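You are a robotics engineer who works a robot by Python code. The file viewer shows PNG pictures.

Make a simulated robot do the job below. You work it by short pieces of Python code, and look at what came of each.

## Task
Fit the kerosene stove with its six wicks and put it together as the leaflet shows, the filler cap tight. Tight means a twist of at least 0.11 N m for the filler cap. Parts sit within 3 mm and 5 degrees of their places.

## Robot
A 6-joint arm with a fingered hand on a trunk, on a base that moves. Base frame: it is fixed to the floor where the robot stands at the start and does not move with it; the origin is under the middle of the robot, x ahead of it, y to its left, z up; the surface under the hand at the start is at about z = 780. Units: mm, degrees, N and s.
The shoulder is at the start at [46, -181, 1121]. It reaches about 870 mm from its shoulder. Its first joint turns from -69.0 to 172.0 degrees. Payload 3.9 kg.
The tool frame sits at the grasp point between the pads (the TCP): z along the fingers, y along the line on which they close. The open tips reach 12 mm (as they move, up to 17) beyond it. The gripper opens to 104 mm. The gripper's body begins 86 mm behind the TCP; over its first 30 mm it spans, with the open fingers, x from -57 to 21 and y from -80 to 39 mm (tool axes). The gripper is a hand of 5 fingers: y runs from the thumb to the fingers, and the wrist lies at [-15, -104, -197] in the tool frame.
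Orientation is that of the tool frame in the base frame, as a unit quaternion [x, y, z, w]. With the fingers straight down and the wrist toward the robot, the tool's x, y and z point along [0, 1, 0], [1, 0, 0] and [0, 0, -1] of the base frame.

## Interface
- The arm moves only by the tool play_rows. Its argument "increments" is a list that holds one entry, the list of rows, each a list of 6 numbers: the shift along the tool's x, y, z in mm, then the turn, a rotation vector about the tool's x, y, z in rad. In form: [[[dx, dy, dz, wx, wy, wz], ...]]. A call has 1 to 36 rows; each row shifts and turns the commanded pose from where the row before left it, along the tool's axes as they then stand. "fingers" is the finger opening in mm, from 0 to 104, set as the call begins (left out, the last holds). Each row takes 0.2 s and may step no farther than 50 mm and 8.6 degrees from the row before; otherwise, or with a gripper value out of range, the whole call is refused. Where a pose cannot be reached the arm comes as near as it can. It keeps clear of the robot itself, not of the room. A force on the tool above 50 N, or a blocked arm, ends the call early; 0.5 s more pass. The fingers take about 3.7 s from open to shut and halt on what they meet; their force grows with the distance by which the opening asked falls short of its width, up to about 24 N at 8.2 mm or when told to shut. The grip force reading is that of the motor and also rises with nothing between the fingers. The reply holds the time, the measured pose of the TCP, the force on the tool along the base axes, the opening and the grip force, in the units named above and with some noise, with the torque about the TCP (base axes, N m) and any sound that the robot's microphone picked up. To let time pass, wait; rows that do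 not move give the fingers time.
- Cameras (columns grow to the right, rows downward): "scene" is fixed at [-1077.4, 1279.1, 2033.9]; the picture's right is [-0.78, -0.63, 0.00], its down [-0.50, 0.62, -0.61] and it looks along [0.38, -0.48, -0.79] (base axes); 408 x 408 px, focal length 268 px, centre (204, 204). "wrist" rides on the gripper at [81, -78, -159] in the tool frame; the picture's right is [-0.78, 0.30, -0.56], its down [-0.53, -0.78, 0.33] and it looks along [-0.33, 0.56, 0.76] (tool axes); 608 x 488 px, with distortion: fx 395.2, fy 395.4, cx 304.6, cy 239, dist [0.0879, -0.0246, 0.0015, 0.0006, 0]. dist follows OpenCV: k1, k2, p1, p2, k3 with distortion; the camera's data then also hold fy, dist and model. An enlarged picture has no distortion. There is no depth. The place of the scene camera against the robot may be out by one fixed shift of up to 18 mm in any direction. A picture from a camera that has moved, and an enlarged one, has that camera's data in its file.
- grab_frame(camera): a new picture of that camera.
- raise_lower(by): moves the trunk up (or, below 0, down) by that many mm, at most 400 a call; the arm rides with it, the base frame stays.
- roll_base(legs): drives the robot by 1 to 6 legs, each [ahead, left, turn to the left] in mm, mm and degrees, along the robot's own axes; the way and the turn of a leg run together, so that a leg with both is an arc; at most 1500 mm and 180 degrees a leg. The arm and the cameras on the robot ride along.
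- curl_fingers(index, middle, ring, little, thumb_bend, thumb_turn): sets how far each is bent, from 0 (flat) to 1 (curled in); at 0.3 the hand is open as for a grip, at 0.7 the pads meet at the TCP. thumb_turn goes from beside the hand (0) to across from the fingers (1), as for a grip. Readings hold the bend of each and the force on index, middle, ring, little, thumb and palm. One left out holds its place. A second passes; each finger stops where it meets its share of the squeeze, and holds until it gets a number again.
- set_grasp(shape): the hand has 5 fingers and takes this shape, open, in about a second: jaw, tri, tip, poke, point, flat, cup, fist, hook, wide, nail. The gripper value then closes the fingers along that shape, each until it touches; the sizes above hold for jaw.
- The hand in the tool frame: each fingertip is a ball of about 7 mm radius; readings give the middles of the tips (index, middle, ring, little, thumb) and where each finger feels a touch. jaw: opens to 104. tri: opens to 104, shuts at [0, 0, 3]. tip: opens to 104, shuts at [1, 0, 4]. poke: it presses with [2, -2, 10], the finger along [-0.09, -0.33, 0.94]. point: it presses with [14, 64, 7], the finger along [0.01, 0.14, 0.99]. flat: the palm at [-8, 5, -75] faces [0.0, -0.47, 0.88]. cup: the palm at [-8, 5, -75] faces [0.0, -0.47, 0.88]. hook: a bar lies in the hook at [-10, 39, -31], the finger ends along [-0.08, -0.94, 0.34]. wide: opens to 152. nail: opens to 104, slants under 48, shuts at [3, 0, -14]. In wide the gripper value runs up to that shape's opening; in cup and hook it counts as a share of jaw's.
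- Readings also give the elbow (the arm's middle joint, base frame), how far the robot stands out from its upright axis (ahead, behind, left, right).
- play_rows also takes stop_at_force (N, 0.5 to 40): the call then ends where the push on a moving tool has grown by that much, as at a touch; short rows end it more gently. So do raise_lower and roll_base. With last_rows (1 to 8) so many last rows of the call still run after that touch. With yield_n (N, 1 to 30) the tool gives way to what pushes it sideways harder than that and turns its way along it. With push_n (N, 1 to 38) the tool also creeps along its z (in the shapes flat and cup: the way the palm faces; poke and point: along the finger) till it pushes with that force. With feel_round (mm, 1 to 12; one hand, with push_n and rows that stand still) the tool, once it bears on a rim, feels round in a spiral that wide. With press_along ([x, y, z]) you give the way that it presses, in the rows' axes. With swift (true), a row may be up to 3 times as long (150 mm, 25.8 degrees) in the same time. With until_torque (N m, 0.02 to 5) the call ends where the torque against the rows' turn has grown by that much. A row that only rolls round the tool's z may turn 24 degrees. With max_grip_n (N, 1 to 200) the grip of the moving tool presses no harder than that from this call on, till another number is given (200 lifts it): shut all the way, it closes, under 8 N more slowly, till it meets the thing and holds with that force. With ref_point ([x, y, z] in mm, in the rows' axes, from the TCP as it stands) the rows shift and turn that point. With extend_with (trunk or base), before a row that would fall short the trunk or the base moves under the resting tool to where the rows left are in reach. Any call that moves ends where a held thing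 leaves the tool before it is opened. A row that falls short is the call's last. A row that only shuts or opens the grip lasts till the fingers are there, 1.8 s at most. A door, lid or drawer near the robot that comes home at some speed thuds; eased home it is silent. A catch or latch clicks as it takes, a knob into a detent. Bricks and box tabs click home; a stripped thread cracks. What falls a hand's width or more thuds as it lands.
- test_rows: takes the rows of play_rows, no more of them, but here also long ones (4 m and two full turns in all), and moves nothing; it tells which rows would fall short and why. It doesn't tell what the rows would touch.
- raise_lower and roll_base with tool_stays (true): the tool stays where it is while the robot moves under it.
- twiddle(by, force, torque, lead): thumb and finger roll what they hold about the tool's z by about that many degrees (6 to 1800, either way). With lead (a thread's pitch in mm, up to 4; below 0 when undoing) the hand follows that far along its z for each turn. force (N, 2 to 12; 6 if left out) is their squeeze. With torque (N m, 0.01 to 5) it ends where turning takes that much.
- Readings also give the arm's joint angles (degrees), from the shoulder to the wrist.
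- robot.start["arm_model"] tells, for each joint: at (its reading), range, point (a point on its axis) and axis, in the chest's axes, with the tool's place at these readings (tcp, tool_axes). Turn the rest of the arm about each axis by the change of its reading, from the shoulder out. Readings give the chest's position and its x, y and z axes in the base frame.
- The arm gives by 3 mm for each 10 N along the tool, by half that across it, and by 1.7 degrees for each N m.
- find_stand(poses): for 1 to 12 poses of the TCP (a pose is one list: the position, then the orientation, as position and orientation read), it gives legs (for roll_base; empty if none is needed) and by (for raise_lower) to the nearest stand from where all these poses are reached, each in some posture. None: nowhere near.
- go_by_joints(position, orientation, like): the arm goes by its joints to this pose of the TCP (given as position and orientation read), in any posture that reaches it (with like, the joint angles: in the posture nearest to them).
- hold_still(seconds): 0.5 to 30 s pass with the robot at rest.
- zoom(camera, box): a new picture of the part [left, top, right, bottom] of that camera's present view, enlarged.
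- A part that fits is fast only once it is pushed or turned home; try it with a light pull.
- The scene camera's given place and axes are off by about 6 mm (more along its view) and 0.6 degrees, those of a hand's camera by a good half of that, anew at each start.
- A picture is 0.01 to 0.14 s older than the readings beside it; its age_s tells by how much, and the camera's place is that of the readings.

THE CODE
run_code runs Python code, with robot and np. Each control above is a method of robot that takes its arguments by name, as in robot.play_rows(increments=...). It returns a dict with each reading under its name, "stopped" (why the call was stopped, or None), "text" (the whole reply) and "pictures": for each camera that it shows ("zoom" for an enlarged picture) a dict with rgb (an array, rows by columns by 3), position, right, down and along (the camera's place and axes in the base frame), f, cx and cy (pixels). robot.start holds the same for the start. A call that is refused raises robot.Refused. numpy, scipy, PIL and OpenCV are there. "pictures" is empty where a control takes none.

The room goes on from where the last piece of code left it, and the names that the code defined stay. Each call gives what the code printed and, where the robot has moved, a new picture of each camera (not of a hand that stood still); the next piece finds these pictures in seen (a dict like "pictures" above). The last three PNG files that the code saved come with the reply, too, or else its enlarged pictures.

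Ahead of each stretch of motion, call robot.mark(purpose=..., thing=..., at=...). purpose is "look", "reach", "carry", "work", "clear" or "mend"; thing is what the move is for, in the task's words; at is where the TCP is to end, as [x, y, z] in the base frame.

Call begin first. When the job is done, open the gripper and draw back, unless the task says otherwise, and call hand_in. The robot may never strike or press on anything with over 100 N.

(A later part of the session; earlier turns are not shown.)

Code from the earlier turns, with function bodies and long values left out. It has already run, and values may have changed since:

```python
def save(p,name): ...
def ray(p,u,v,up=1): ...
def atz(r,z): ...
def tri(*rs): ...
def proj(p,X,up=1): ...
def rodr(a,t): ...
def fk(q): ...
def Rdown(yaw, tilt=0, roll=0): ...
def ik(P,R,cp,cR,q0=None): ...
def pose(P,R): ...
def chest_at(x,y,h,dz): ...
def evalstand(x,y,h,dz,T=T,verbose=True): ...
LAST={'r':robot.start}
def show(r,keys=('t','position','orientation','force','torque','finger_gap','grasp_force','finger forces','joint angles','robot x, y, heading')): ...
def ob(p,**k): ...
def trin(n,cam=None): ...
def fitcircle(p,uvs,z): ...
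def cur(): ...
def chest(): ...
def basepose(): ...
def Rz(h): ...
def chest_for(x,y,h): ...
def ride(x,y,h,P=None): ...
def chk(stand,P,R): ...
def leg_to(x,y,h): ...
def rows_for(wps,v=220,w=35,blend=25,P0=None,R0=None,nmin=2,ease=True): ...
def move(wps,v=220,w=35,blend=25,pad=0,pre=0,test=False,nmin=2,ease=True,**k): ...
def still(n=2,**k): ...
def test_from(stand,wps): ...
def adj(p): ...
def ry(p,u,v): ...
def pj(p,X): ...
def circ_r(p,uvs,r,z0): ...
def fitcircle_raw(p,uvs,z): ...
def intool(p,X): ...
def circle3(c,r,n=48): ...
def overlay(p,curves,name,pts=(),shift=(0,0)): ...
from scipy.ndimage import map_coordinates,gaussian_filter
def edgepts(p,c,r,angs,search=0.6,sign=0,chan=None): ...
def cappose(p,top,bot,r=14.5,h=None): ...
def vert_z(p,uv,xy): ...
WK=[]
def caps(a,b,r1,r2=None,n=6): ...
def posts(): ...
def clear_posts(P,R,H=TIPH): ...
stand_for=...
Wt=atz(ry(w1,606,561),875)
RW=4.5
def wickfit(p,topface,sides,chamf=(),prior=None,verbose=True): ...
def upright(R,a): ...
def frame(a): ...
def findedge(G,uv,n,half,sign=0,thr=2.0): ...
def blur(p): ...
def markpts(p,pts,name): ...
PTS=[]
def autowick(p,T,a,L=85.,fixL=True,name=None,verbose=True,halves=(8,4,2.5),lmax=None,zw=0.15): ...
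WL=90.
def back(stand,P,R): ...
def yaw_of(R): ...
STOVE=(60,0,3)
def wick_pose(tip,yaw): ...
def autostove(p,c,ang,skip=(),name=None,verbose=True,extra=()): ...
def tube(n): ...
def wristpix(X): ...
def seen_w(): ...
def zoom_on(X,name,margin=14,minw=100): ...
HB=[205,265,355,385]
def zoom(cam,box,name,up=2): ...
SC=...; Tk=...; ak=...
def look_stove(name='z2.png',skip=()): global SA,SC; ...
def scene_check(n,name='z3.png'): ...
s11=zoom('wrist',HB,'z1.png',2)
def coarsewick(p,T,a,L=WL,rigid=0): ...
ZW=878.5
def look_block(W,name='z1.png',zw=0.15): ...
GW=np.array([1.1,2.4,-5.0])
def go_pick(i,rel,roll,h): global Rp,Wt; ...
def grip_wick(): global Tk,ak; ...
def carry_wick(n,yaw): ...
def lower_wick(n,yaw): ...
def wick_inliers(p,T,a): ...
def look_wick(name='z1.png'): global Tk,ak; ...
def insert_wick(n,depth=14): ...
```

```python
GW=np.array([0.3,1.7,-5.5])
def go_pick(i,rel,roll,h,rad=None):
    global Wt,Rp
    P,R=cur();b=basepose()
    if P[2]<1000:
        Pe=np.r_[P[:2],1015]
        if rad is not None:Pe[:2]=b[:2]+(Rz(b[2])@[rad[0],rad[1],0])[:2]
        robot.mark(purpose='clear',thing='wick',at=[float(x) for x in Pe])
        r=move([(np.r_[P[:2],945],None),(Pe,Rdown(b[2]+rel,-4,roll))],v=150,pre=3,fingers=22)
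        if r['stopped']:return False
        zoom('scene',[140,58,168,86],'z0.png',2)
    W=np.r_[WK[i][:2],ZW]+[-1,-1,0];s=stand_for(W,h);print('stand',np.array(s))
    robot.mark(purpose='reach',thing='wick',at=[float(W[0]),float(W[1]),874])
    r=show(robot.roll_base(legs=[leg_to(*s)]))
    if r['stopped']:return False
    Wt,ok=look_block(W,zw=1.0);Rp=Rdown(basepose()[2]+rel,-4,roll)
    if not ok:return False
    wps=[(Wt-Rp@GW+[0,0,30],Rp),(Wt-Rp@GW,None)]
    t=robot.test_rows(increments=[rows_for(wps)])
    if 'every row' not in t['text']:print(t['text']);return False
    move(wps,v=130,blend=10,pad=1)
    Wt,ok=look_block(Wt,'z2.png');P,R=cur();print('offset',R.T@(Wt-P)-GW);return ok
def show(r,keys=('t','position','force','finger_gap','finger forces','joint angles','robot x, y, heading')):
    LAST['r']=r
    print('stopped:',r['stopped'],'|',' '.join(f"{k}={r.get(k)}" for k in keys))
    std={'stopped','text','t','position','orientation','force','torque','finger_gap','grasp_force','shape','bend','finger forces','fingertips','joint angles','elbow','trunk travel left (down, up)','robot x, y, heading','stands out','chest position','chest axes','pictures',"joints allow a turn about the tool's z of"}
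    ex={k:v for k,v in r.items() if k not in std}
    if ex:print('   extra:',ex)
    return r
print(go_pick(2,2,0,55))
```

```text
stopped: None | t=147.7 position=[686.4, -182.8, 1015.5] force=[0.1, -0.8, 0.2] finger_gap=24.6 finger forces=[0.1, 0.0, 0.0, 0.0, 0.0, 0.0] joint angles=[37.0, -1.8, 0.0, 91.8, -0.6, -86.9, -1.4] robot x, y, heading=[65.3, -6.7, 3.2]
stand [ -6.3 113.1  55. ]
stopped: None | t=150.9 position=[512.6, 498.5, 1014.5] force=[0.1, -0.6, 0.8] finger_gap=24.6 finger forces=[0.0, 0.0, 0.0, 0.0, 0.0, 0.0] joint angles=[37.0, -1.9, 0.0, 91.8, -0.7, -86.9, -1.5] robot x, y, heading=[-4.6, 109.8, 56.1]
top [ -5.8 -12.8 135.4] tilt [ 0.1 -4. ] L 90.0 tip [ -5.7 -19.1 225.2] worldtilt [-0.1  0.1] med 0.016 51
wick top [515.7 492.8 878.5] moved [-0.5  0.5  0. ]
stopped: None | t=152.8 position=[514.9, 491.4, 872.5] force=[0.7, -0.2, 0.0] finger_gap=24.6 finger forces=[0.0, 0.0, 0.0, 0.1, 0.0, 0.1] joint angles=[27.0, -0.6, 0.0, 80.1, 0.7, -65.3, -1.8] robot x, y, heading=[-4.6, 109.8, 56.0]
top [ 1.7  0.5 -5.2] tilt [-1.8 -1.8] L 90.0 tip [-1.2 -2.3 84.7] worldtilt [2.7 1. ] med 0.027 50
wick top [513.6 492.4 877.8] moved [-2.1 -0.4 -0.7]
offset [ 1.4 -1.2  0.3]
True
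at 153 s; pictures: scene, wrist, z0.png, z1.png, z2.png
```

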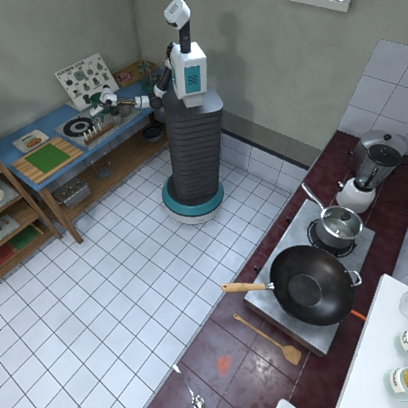

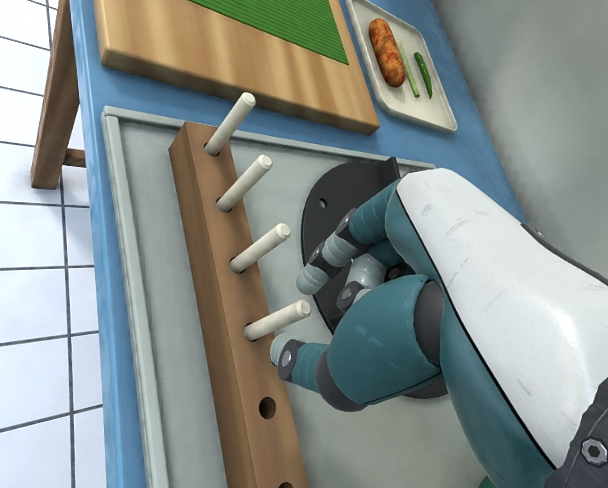

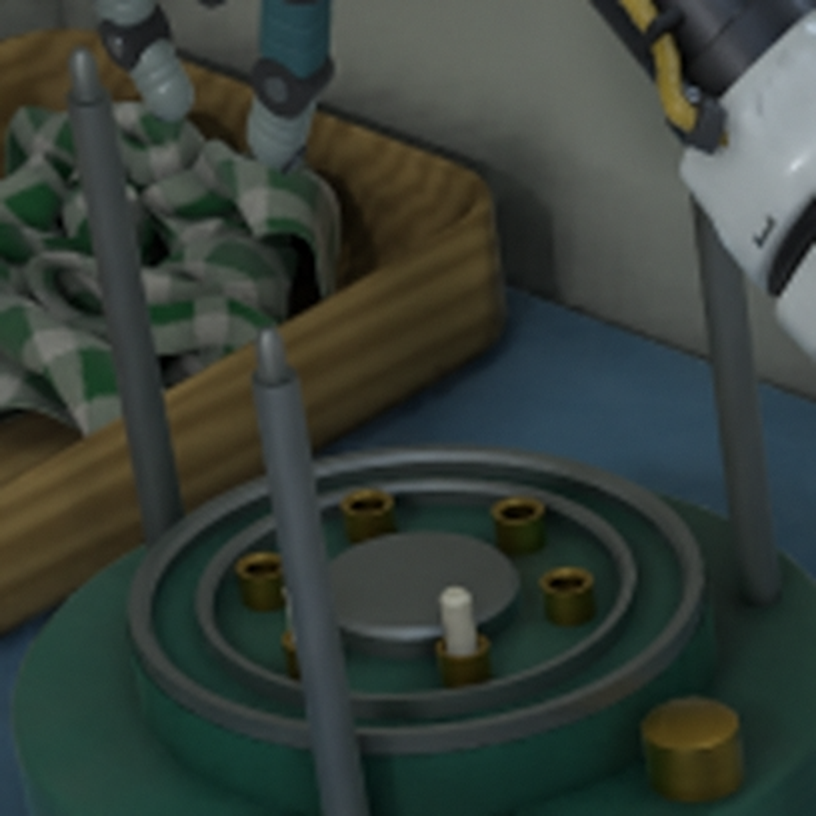

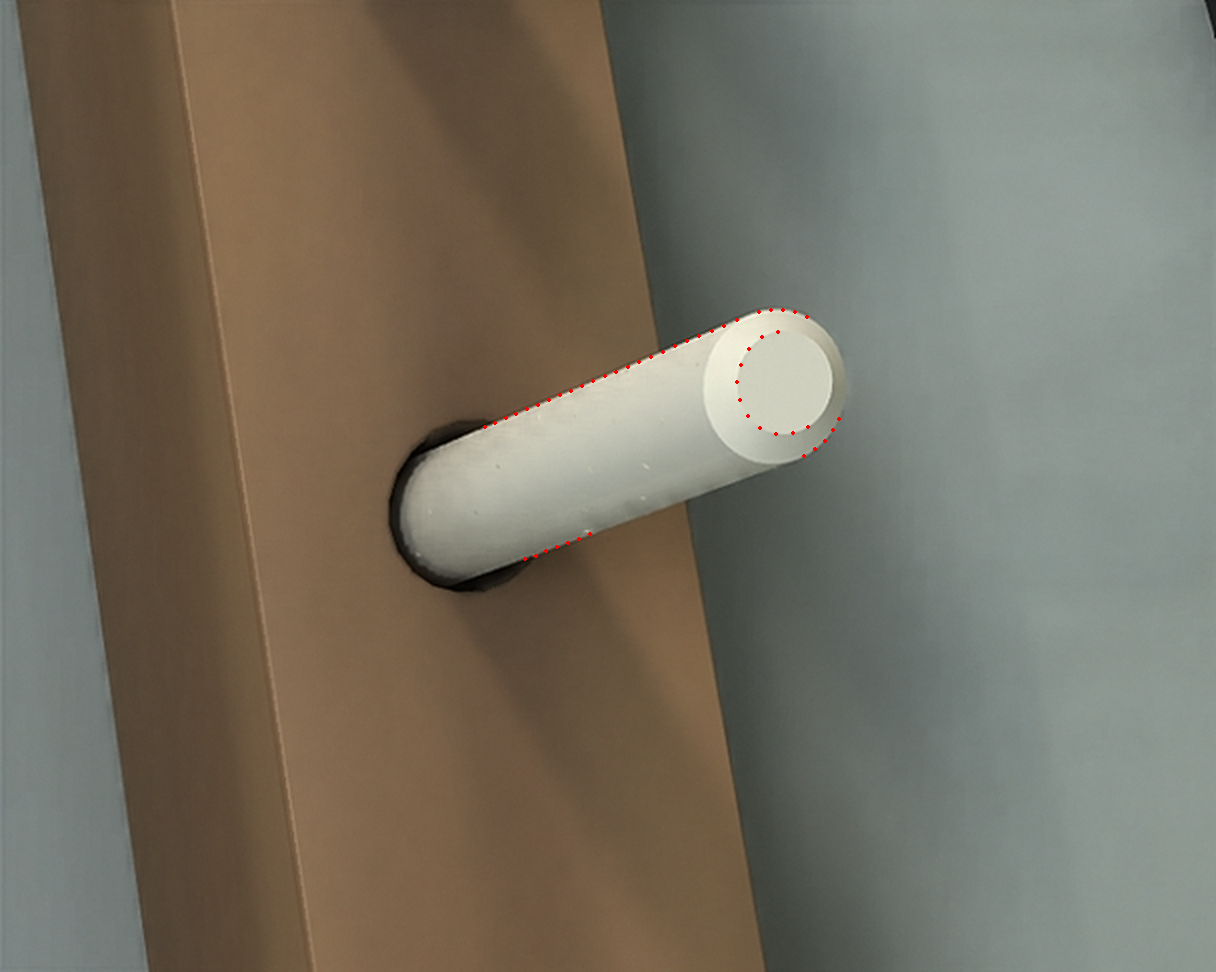

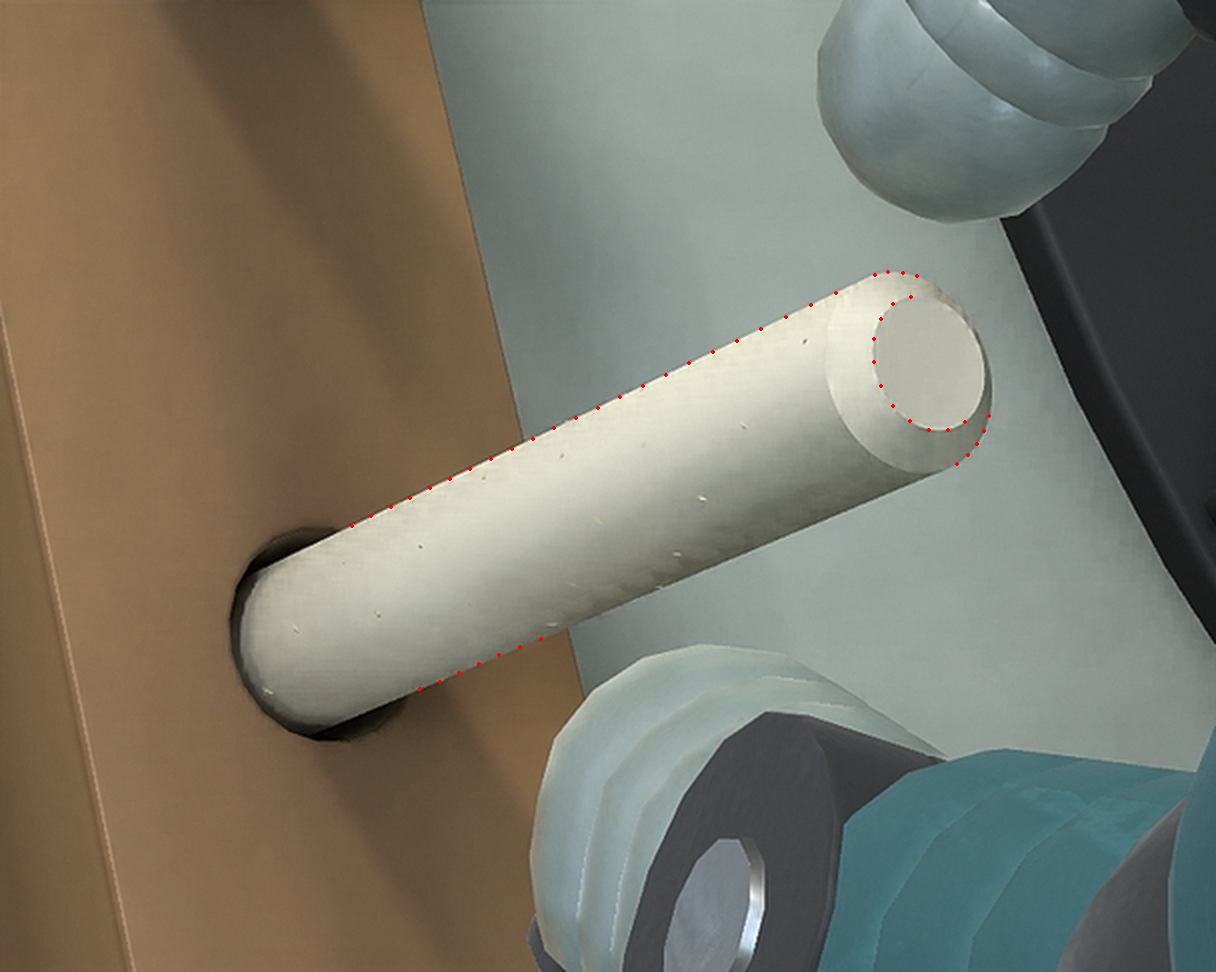

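```python
def grip_wick():
    global Tk,ak
    P,R=cur();d=Wt-R@GW-P
    if abs(d[2])<1.5:d[2]=0
    r=move([(P+d*0.8,None)],pad=3,fingers=0,max_grip_n=7)
    Tk=GW.copy();ak=R.T@[0,0,-1.]
    return 3.5<r['finger_gap']<10 and min(r['finger forces'][0],r['finger forces'][4])>3
if grip_wick():print(carry_wick('F',5))
```

```text
stopped: None | t=155.0 position=[513.1, 491.8, 873.2] force=[0.1, 1.6, -0.3] finger_gap=8.7 finger forces=[5.5, 0.0, 0.1, 0.0, 5.7, 0.0] joint angles=[26.9, -0.8, 0.0, 80.2, 0.4, -65.2, -1.8] robot x, y, heading=[-4.6, 109.8, 56.0]
   extra: {'mean force': [-0.24, -0.26, 0.24], 'touch': [[-0.6, 6.3, 2.8], None, None, None, [0.4, -3.5, 2.4]]}
stopped: None | t=157.4 position=[561.8, 521.1, 1090.7] force=[0.5, 0.5, 0.9] finger_gap=8.7 finger forces=[5.4, 0.1, 0.0, 0.0, 5.6, 0.0] joint angles=[51.1, 2.5, 0.0, 80.9, 3.7, -90.3, -1.8] robot x, y, heading=[-4.6, 109.8, 56.0]
   extra: {'touch': [[-0.4, 6.2, 3.2], None, None, None, [0.7, -3.8, 2.6]]}
stopped: None | t=160.4 position=[722.9, -213.6, 1088.6] force=[-0.1, -0.2, -1.1] finger_gap=10.1 finger forces=[5.4, 0.0, 0.0, 0.1, 5.5, 0.0] joint angles=[51.2, 2.4, 0.0, 80.8, 3.5, -90.1, -1.8] robot x, y, heading=[59.5, 2.3, 2.4]
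   extra: {'touch': [[0.2, 6.6, 3.1], None, None, None, [-0.1, -2.9, 2.5]]}
top [-0.2  2.7 -4.3] tilt [-0.4 -3. ] L 90.0 tip [-0.9 -2.  85.6] worldtilt [ 1.  -0.3] med 0.013 99
inliers 98
stove [ 692.2 -229.9  859.9] ang 3.11 r 7.71 med 0.02 {'F': 30, 'A': 30, 'B': 30, 'C': 18, 'D': 25, 'E': 23}
post clearance [62.9 26.7 94.5] [36.5 24.9 55.3]
stopped: None | t=162.4 position=[727.3, -205.3, 957.2] force=[0.1, 0.8, -0.3] finger_gap=7.1 finger forces=[4.9, 0.0, 0.0, 0.1, 5.0, 0.0] joint angles=[41.8, 1.4, 0.0, 71.7, 3.6, -72.6, -2.8] robot x, y, heading=[59.6, 2.4, 2.4]
   extra: {'touch': [[0.1, 6.4, 2.9], None, None, None, [-0.6, -3.2, 3.4]]}
top [-0.1  2.9 -3.7] tilt [-0.3 -3.5] L 90.0 tip [-0.6 -2.6 86.2] worldtilt [-0.3  0.1] med 0.013 100
inliers 99
stove [ 691.5 -230.9  861.2] ang 2.83 r 7.71 med 0.038 {'F': 22, 'A': 30, 'B': 30, 'C': 0, 'D': 15, 'E': 22}
tip-tube [-0.4  1.1  9.8]
True
at 162 s; pictures: scene, wrist, z1.png, z2.png, z3.png
```

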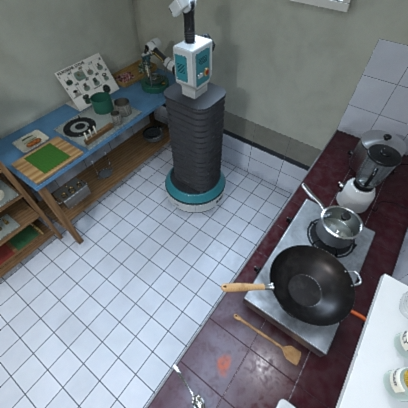

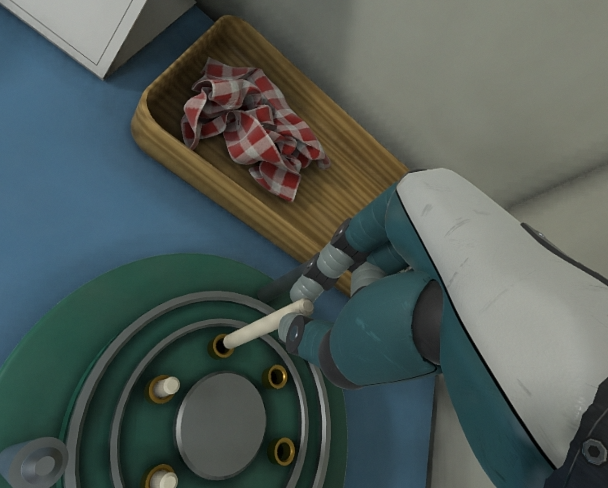

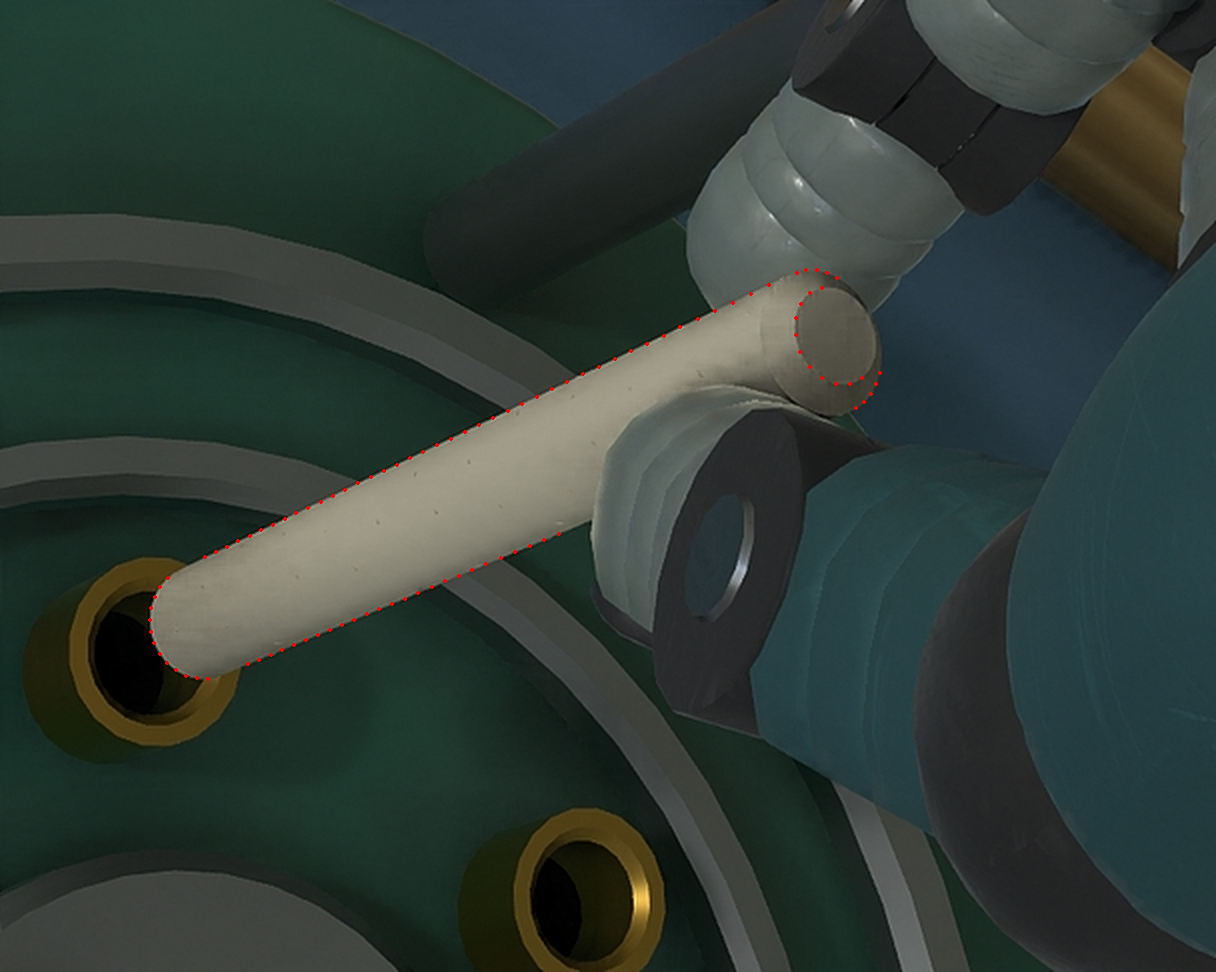

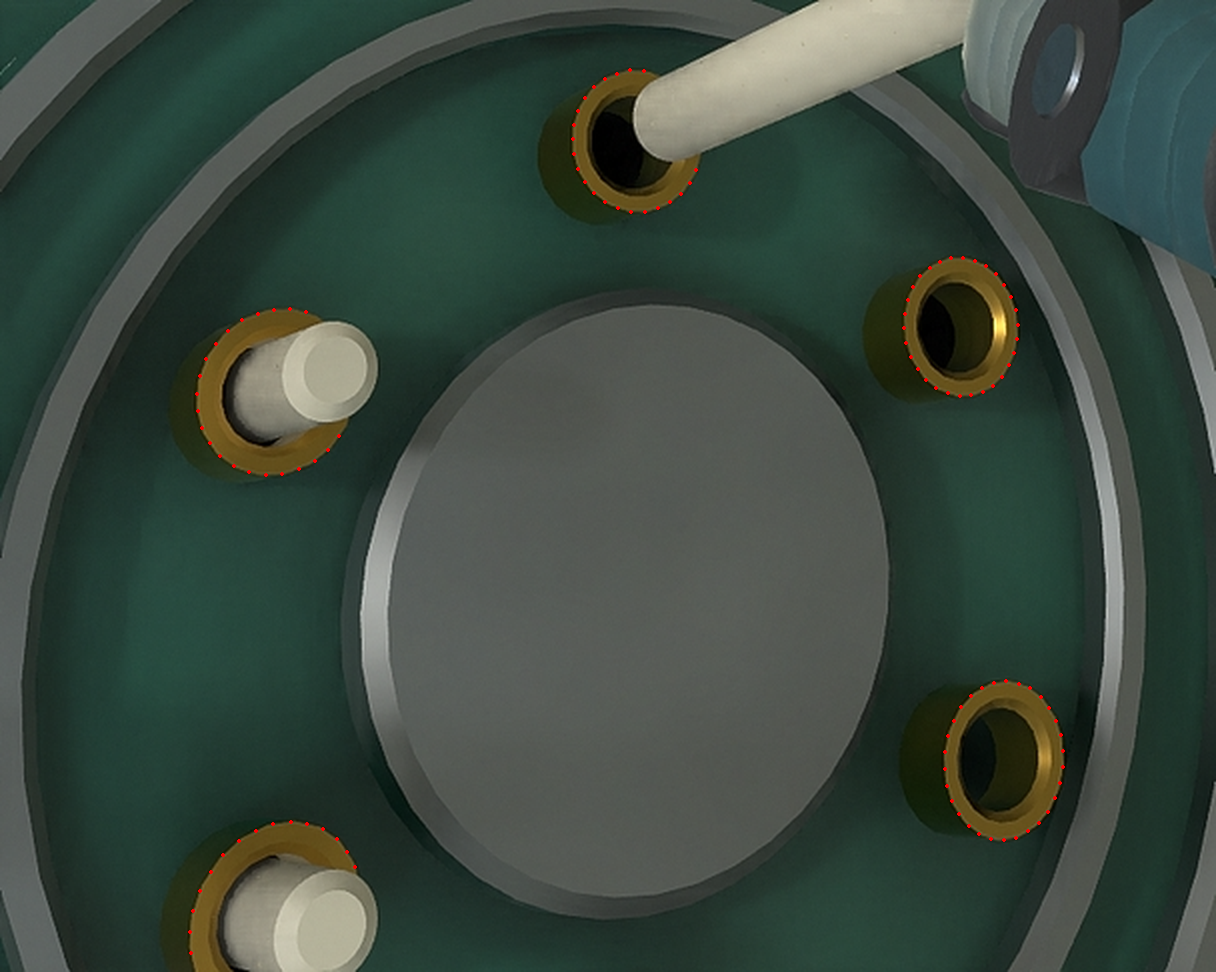

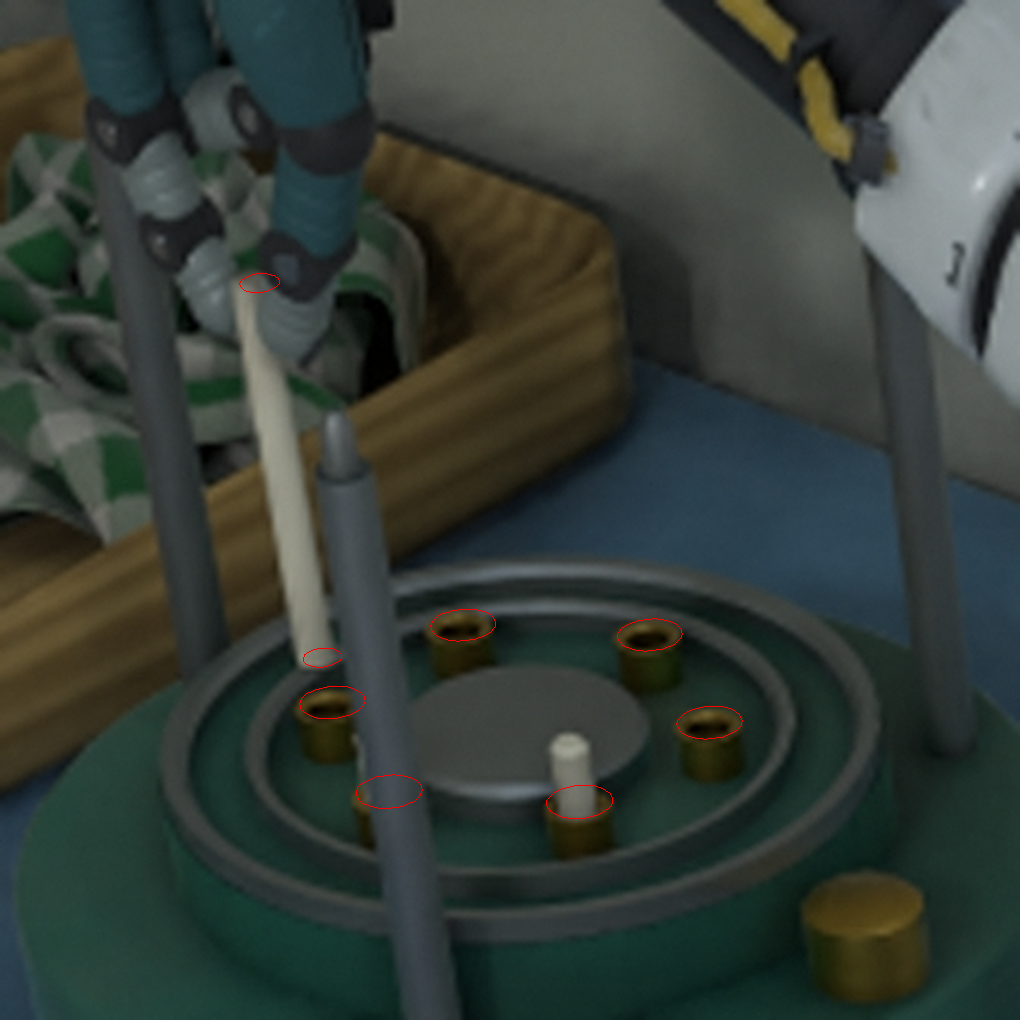

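```python
r=insert_wick('F',15)
```

```text
stopped: None | t=167.0 position=[726.0, -205.3, 876.4] force=[-0.3, 0.8, 0.2] finger_gap=8.1 finger forces=[5.2, 0.0, 0.0, 0.1, 5.0, 0.0] joint angles=[38.5, 1.2, 0.0, 61.9, 3.4, -59.2, -3.6] robot x, y, heading=[59.6, 2.4, 2.4]
   extra: {'touch': [[0.5, 5.8, 3.4], None, None, None, [0.8, -1.7, 2.6]]}
at 167 s; pictures: scene, wrist, z1.png, z3.png
```

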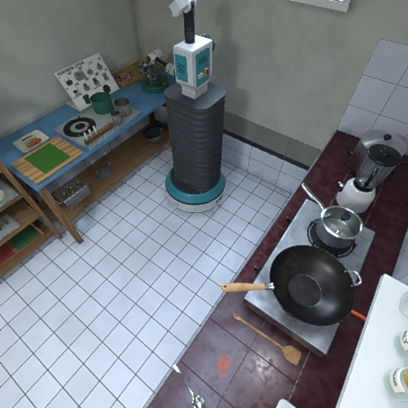

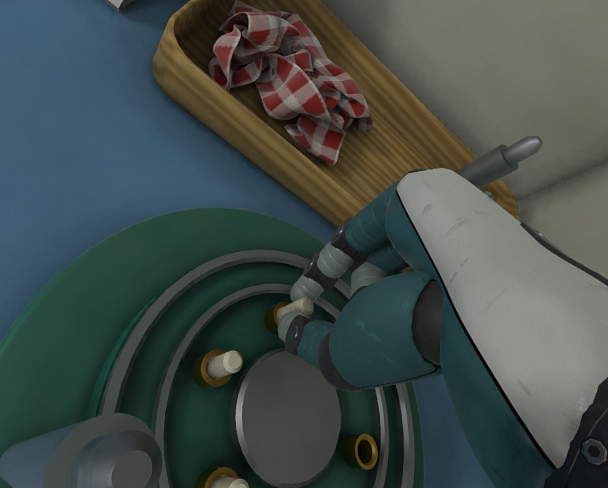

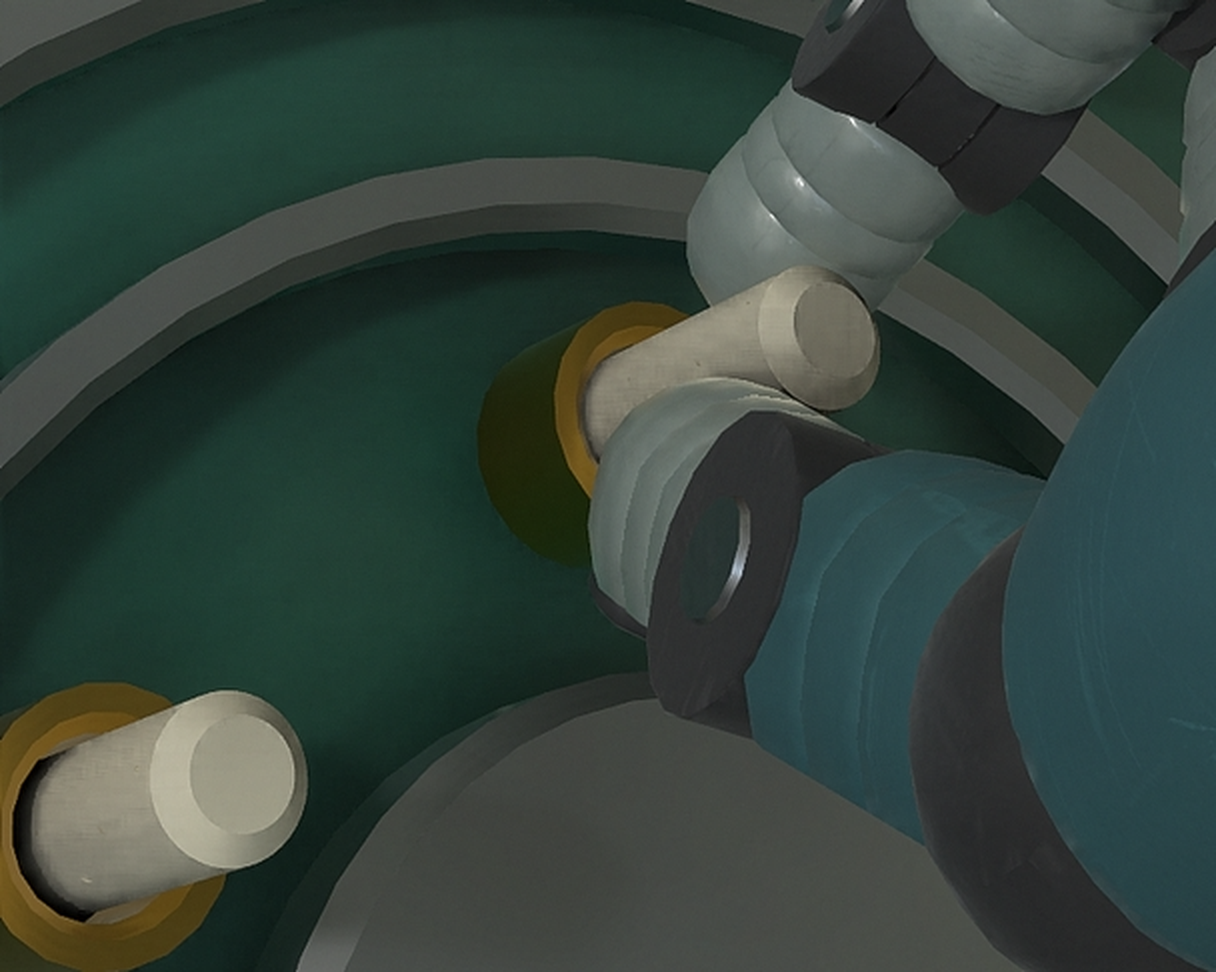

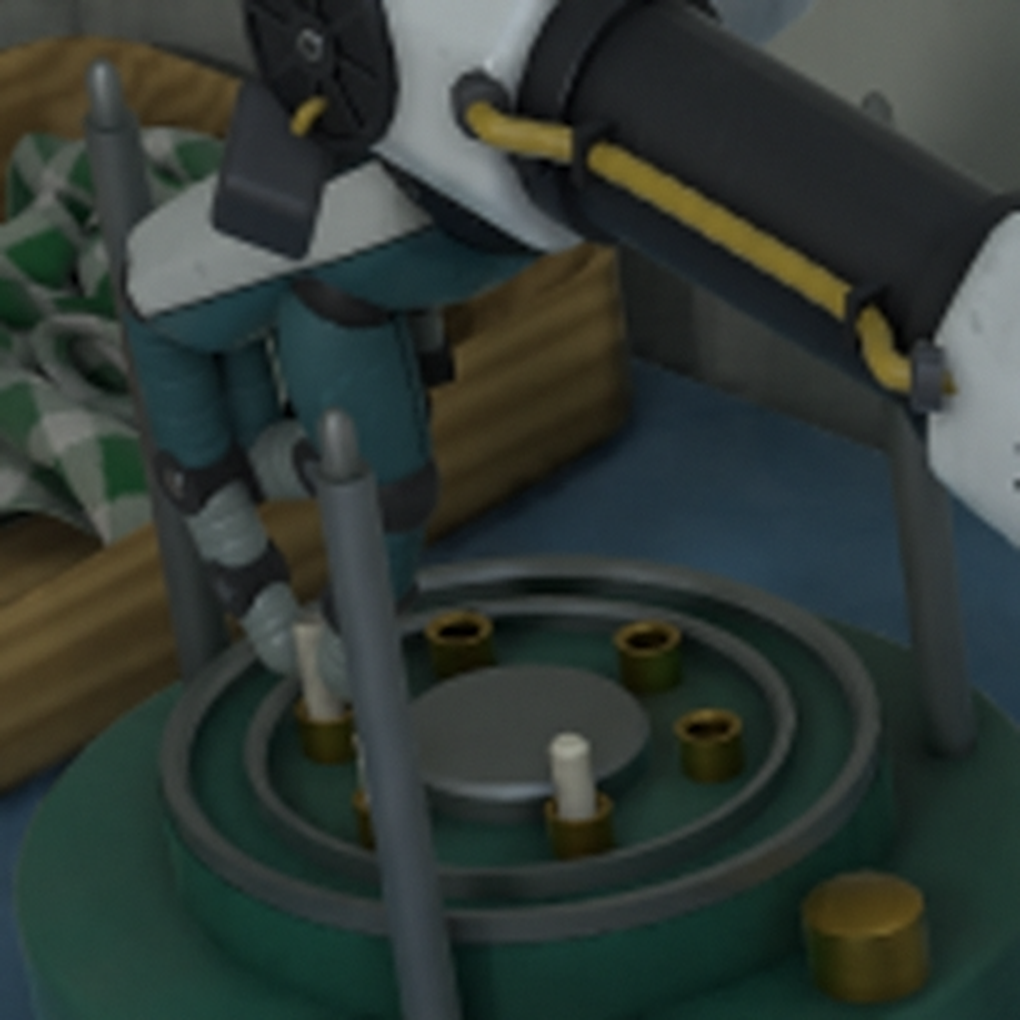

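```python
ok=go_pick(3,-17,0,64,(640,-265));print(ok)
P,R=cur()
if ok and np.linalg.norm(R.T@(Wt-P)-GW)<4 and grip_wick():print(carry_wick('A',-14))
```

```text
stopped: None | t=170.2 position=[709.2, -237.3, 1012.3] force=[-1.0, 0.8, -0.2] finger_gap=22.9 finger forces=[0.0, 0.1, 0.1, 0.1, 0.1, 0.0] joint angles=[41.8, 0.4, 0.0, 80.1, -10.7, -81.3, 14.7] robot x, y, heading=[59.6, 2.4, 2.4]
stand [-7.4 76.9 64. ]
stopped: None | t=173.7 position=[506.3, 538.7, 1012.8] force=[0.3, -0.1, -0.4] finger_gap=22.9 finger forces=[0.0, 0.0, 0.1, 0.1, 0.0, 0.0] joint angles=[41.9, 0.3, 0.0, 80.0, -10.8, -81.5, 14.6] robot x, y, heading=[-10.0, 75.3, 64.8]
top [ -7.   -9.5 133.9] tilt [-0.1 -3.9] L 90.0 tip [ -7.  -15.6 223.7] worldtilt [-0.   0.2] med 0.017 51
wick top [511.  534.2 878.5] moved [-1.4 -0.1  0. ]
stopped: None | t=175.4 position=[510.0, 533.3, 874.2] force=[0.3, -0.1, 0.2] finger_gap=22.9 finger forces=[0.0, 0.0, 0.1, 0.0, 0.1, 0.0] joint angles=[33.5, 1.1, 0.0, 66.9, -11.4, -60.4, 18.8] robot x, y, heading=[-10.0, 75.3, 64.8]
top [-0.5  2.1 -3.5] tilt [-0.2 -3.6] L 90.0 tip [-0.8 -3.6 86.3] worldtilt [0.3 0.3] med 0.015 51
wick top [511.6 534.3 877.8] moved [ 0.6  0.1 -0.7]
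offset [-0.8  0.4  2. ]
True
stopped: None | t=177.7 position=[512.3, 532.9, 872.1] force=[0.2, 1.0, 0.1] finger_gap=4.5 finger forces=[6.8, 0.0, 0.0, 0.1, 6.7, 0.1] joint angles=[33.5, 1.2, 0.0, 66.6, -11.3, -60.0, 18.8] robot x, y, heading=[-10.0, 75.3, 64.8]
   extra: {'mean force': [-0.04, 0.14, 0.69], 'touch': [[0.3, 2.6, 3.7], None, None, None, [-0.2, -5.7, 3.3]]}
stopped: None | t=180.2 position=[527.7, 548.0, 1089.0] force=[0.4, -0.3, -0.4] finger_gap=4.5 finger forces=[6.5, 0.0, 0.1, 0.1, 6.6, 0.0] joint angles=[51.8, 2.3, 0.0, 77.1, -8.7, -88.3, 12.8] robot x, y, heading=[-10.0, 75.3, 64.8]
   extra: {'touch': [[1.1, 3.2, 4.1], None, None, None, [1.1, -5.3, 2.8]]}
stopped: None | t=183.2 position=[731.3, -249.8, 1090.2] force=[0.0, -0.1, 0.4] finger_gap=4.5 finger forces=[6.6, 0.0, 0.0, 0.1, 6.6, 0.0] joint angles=[51.9, 2.2, 0.0, 77.0, -8.7, -88.3, 12.8] robot x, y, heading=[60.0, -2.2, 2.8]
   extra: {'touch': [[0.9, 3.2, 3.9], None, None, None, [1.9, -6.4, 2.8]]}
top [ 1.  -0.7 -5. ] tilt [-0.1 -2.6] L 90.0 tip [ 0.8 -4.8 84.9] worldtilt [ 1.4 -0.2] med 0.012 100
inliers 94
stove [ 690.8 -231.6  862.4] ang 3.02 r 7.71 med 0.019 {'F': 24, 'A': 30, 'B': 30, 'C': 17, 'D': 16, 'E': 30}
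post clearance [94.8 27.8 70. ] [43.4 23.3 32. ]
stopped: None | t=185.0 position=[733.2, -253.4, 957.6] force=[0.5, 0.3, -0.2] finger_gap=4.5 finger forces=[6.5, 0.0, 0.0, 0.0, 6.6, 0.0] joint angles=[42.1, 2.8, 0.0, 68.4, -8.3, -71.3, 15.7] robot x, y, heading=[60.0, -2.1, 2.9]
   extra: {'touch': [[1.2, 3.2, 5.3], None, None, None, [1.5, -6.1, 3.0]]}
top [ 0.9 -0.6 -4.8] tilt [-0.  -2.6] L 90.0 tip [ 0.9 -4.8 85.2] worldtilt [0.2 0.1] med 0.01 100
inliers 93
stove [ 690.2 -231.6  861.9] ang 3.07 r 7.71 med 0.02 {'F': 23, 'A': 24, 'B': 30, 'C': 9, 'D': 8, 'E': 26}
tip-tube [ 1.9  0.2 10.4]
True
at 185 s; pictures: scene, wrist, z1.png, z2.png, z3.png
```

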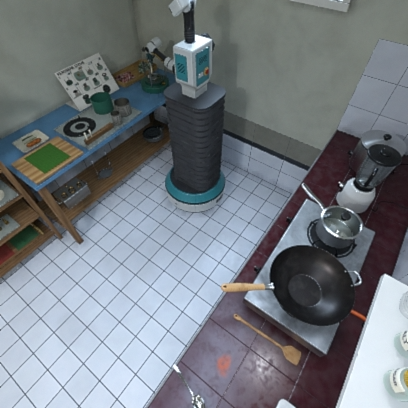

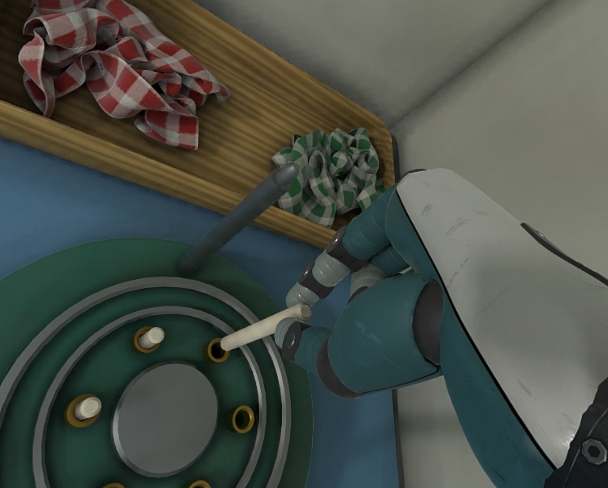

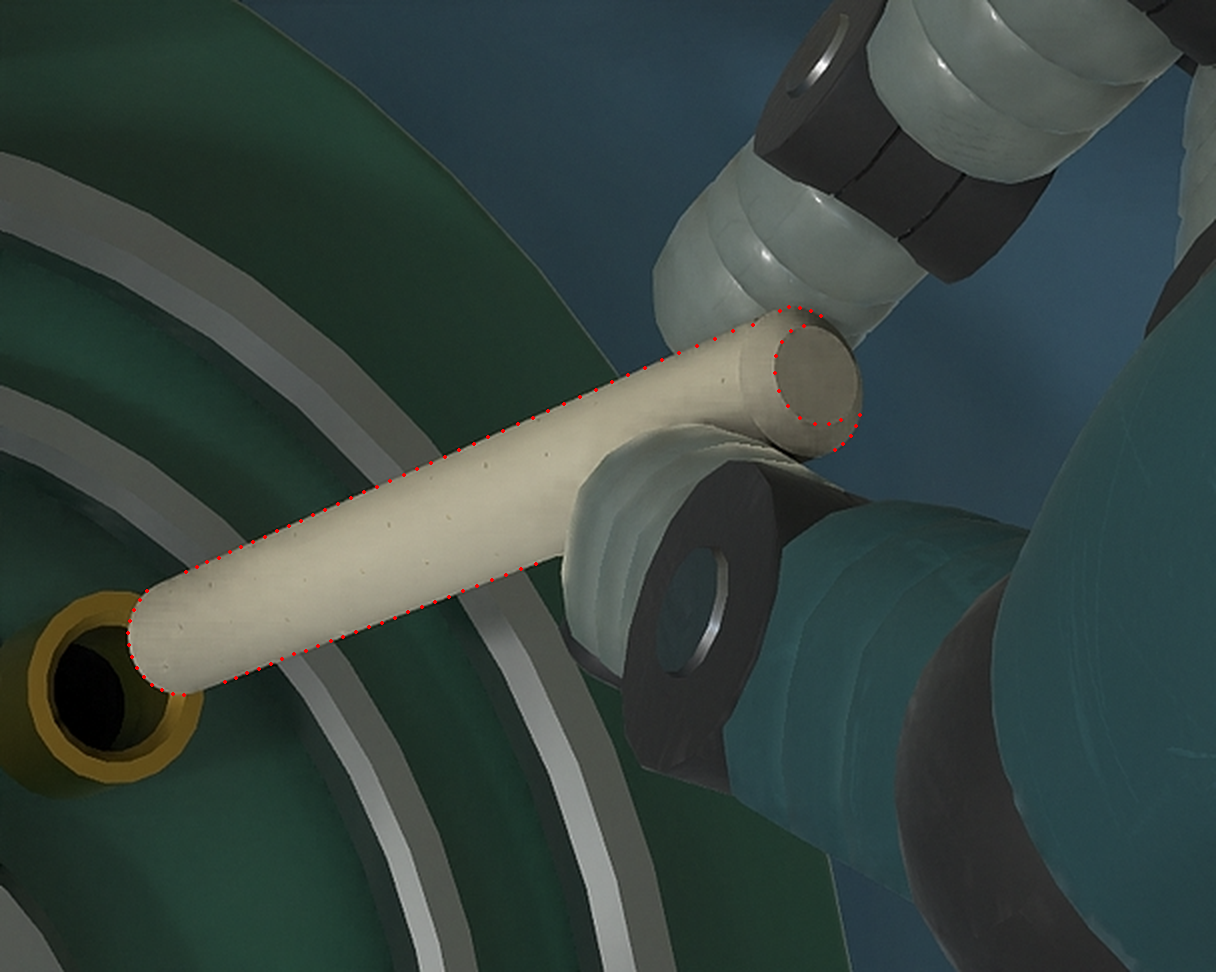

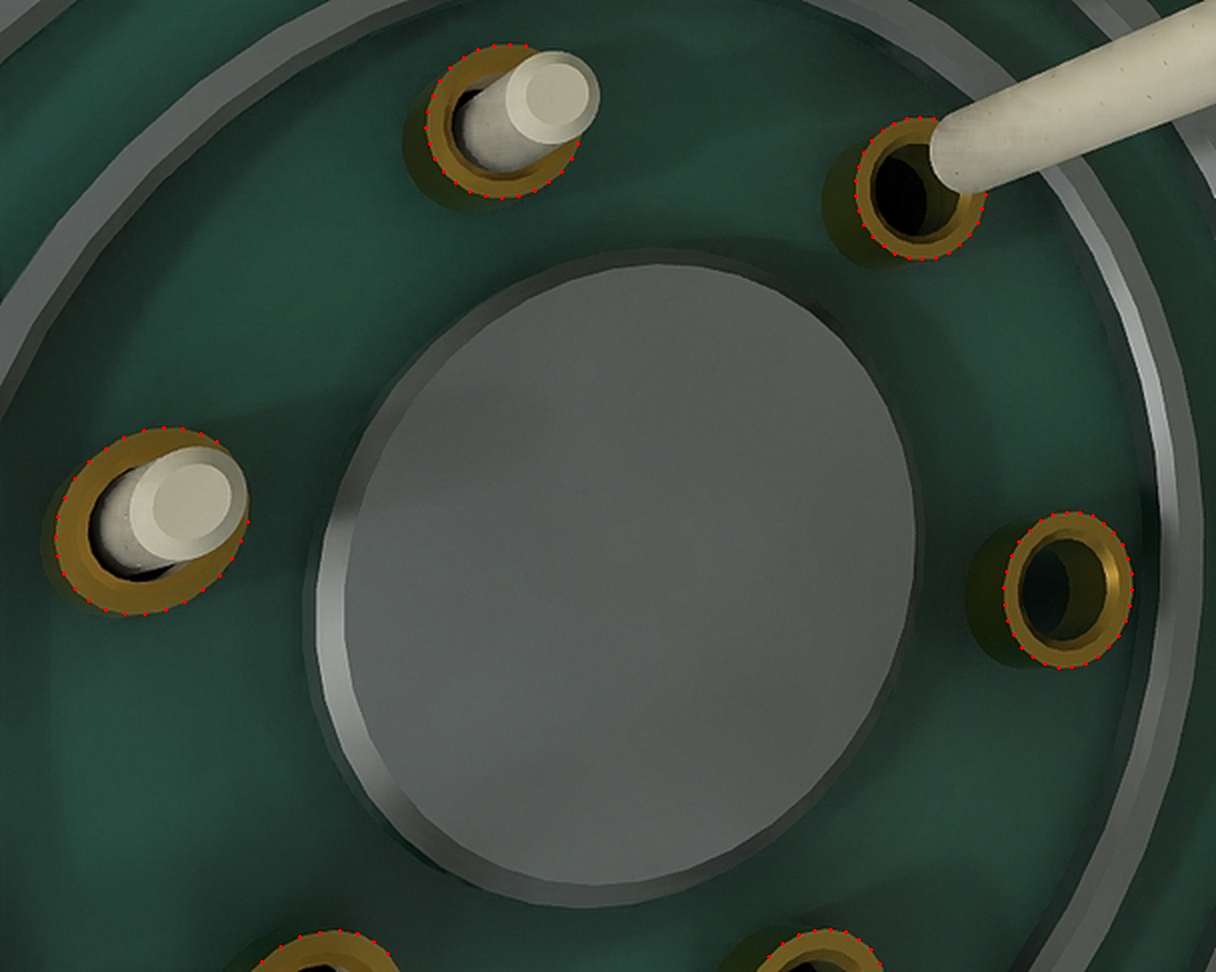

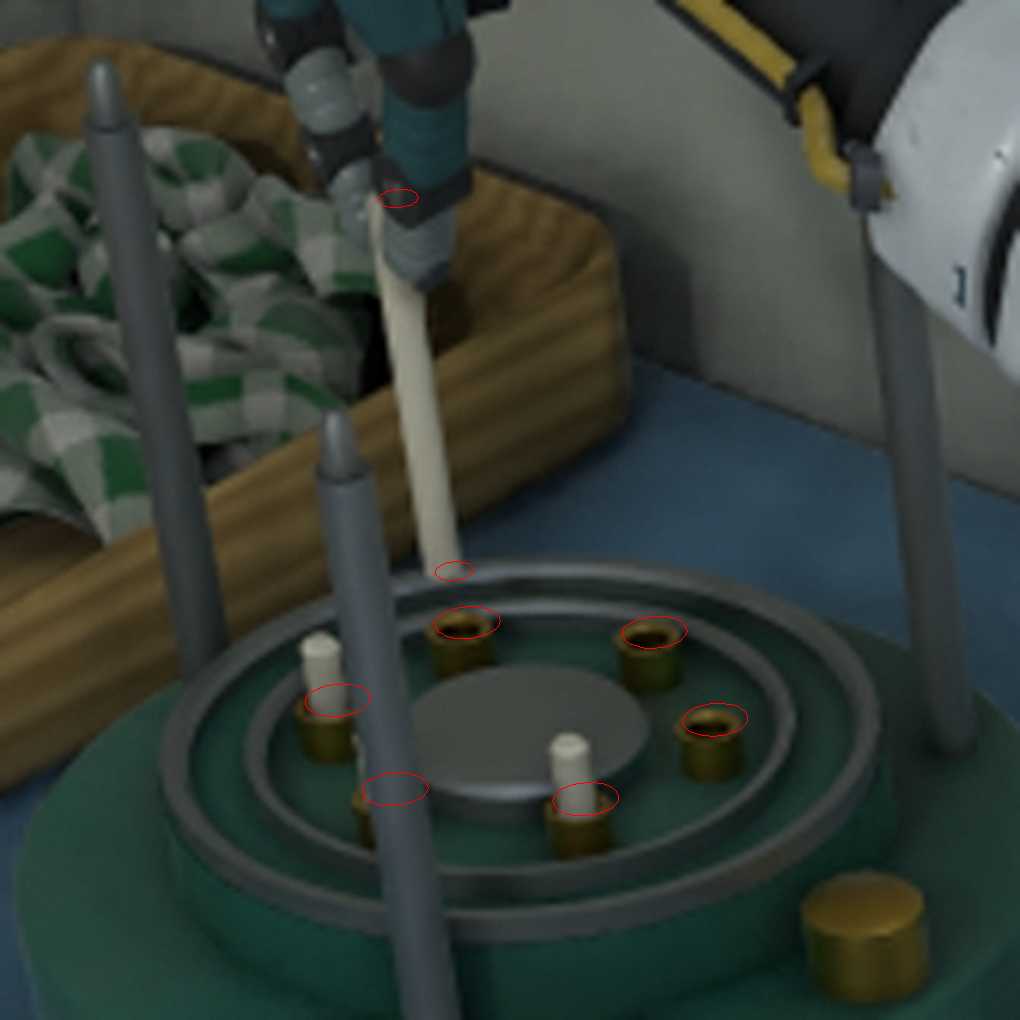

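```python
r=insert_wick('A',15)
for n in 'BC':
    for roll in (-8,-11,-14):print(n,'roll',roll,[np.round(clear_posts(tube(n)+[0,0,16],Rdown(y,-3,roll))[[0,2]]).tolist() for y in range(-45,11,5)])
```

```text
stopped: None | t=189.6 position=[732.3, -252.3, 876.6] force=[1.8, -0.9, 2.0] finger_gap=4.5 finger forces=[8.1, 0.0, 0.0, 0.0, 6.1, 0.0] joint angles=[38.9, 2.5, 0.0, 58.8, -9.7, -59.0, 18.0] robot x, y, heading=[60.0, -2.1, 2.9]
   extra: {'touch': [[1.5, 3.3, 3.6], None, None, None, [1.8, -6.2, 3.0]]}
B roll -8 [[41.0, 16.0], [45.0, 16.0], [39.0, 15.0], [33.0, 14.0], [28.0, 13.0], [24.0, 11.0], [24.0, 9.0], [26.0, 6.0], [32.0, 4.0], [39.0, 1.0], [48.0, -1.0], [57.0, -2.0]]
B roll -11 [[36.0, 21.0], [40.0, 21.0], [37.0, 20.0], [30.0, 20.0], [25.0, 18.0], [20.0, 17.0], [18.0, 15.0], [20.0, 12.0], [25.0, 10.0], [32.0, 7.0], [41.0, 4.0], [51.0, 2.0]]
B roll -14 [[32.0, 25.0], [34.0, 26.0], [36.0, 26.0], [28.0, 25.0], [22.0, 24.0], [17.0, 22.0], [13.0, 20.0], [14.0, 18.0], [19.0, 15.0], [26.0, 12.0], [35.0, 9.0], [46.0, 7.0]]
C roll -8 [[32.0, 18.0], [31.0, 16.0], [31.0, 15.0], [32.0, 14.0], [35.0, 14.0], [39.0, 15.0], [44.0, 16.0], [50.0, 17.0], [57.0, 16.0], [65.0, 16.0], [69.0, 15.0], [70.0, 14.0]]
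C roll -11 [[29.0, 20.0], [29.0, 19.0], [28.0, 18.0], [29.0, 17.0], [32.0, 18.0], [36.0, 18.0], [41.0, 20.0], [47.0, 21.0], [54.0, 21.0], [61.0, 21.0], [63.0, 20.0], [64.0, 20.0]]
C roll -14 [[23.0, 22.0], [26.0, 21.0], [26.0, 21.0], [26.0, 20.0], [29.0, 21.0], [33.0, 22.0], [38.0, 23.0], [45.0, 24.0], [52.0, 25.0], [56.0, 26.0], [58.0, 26.0], [59.0, 25.0]]
at 190 s; pictures: scene, wrist, z1.png, z3.png
```

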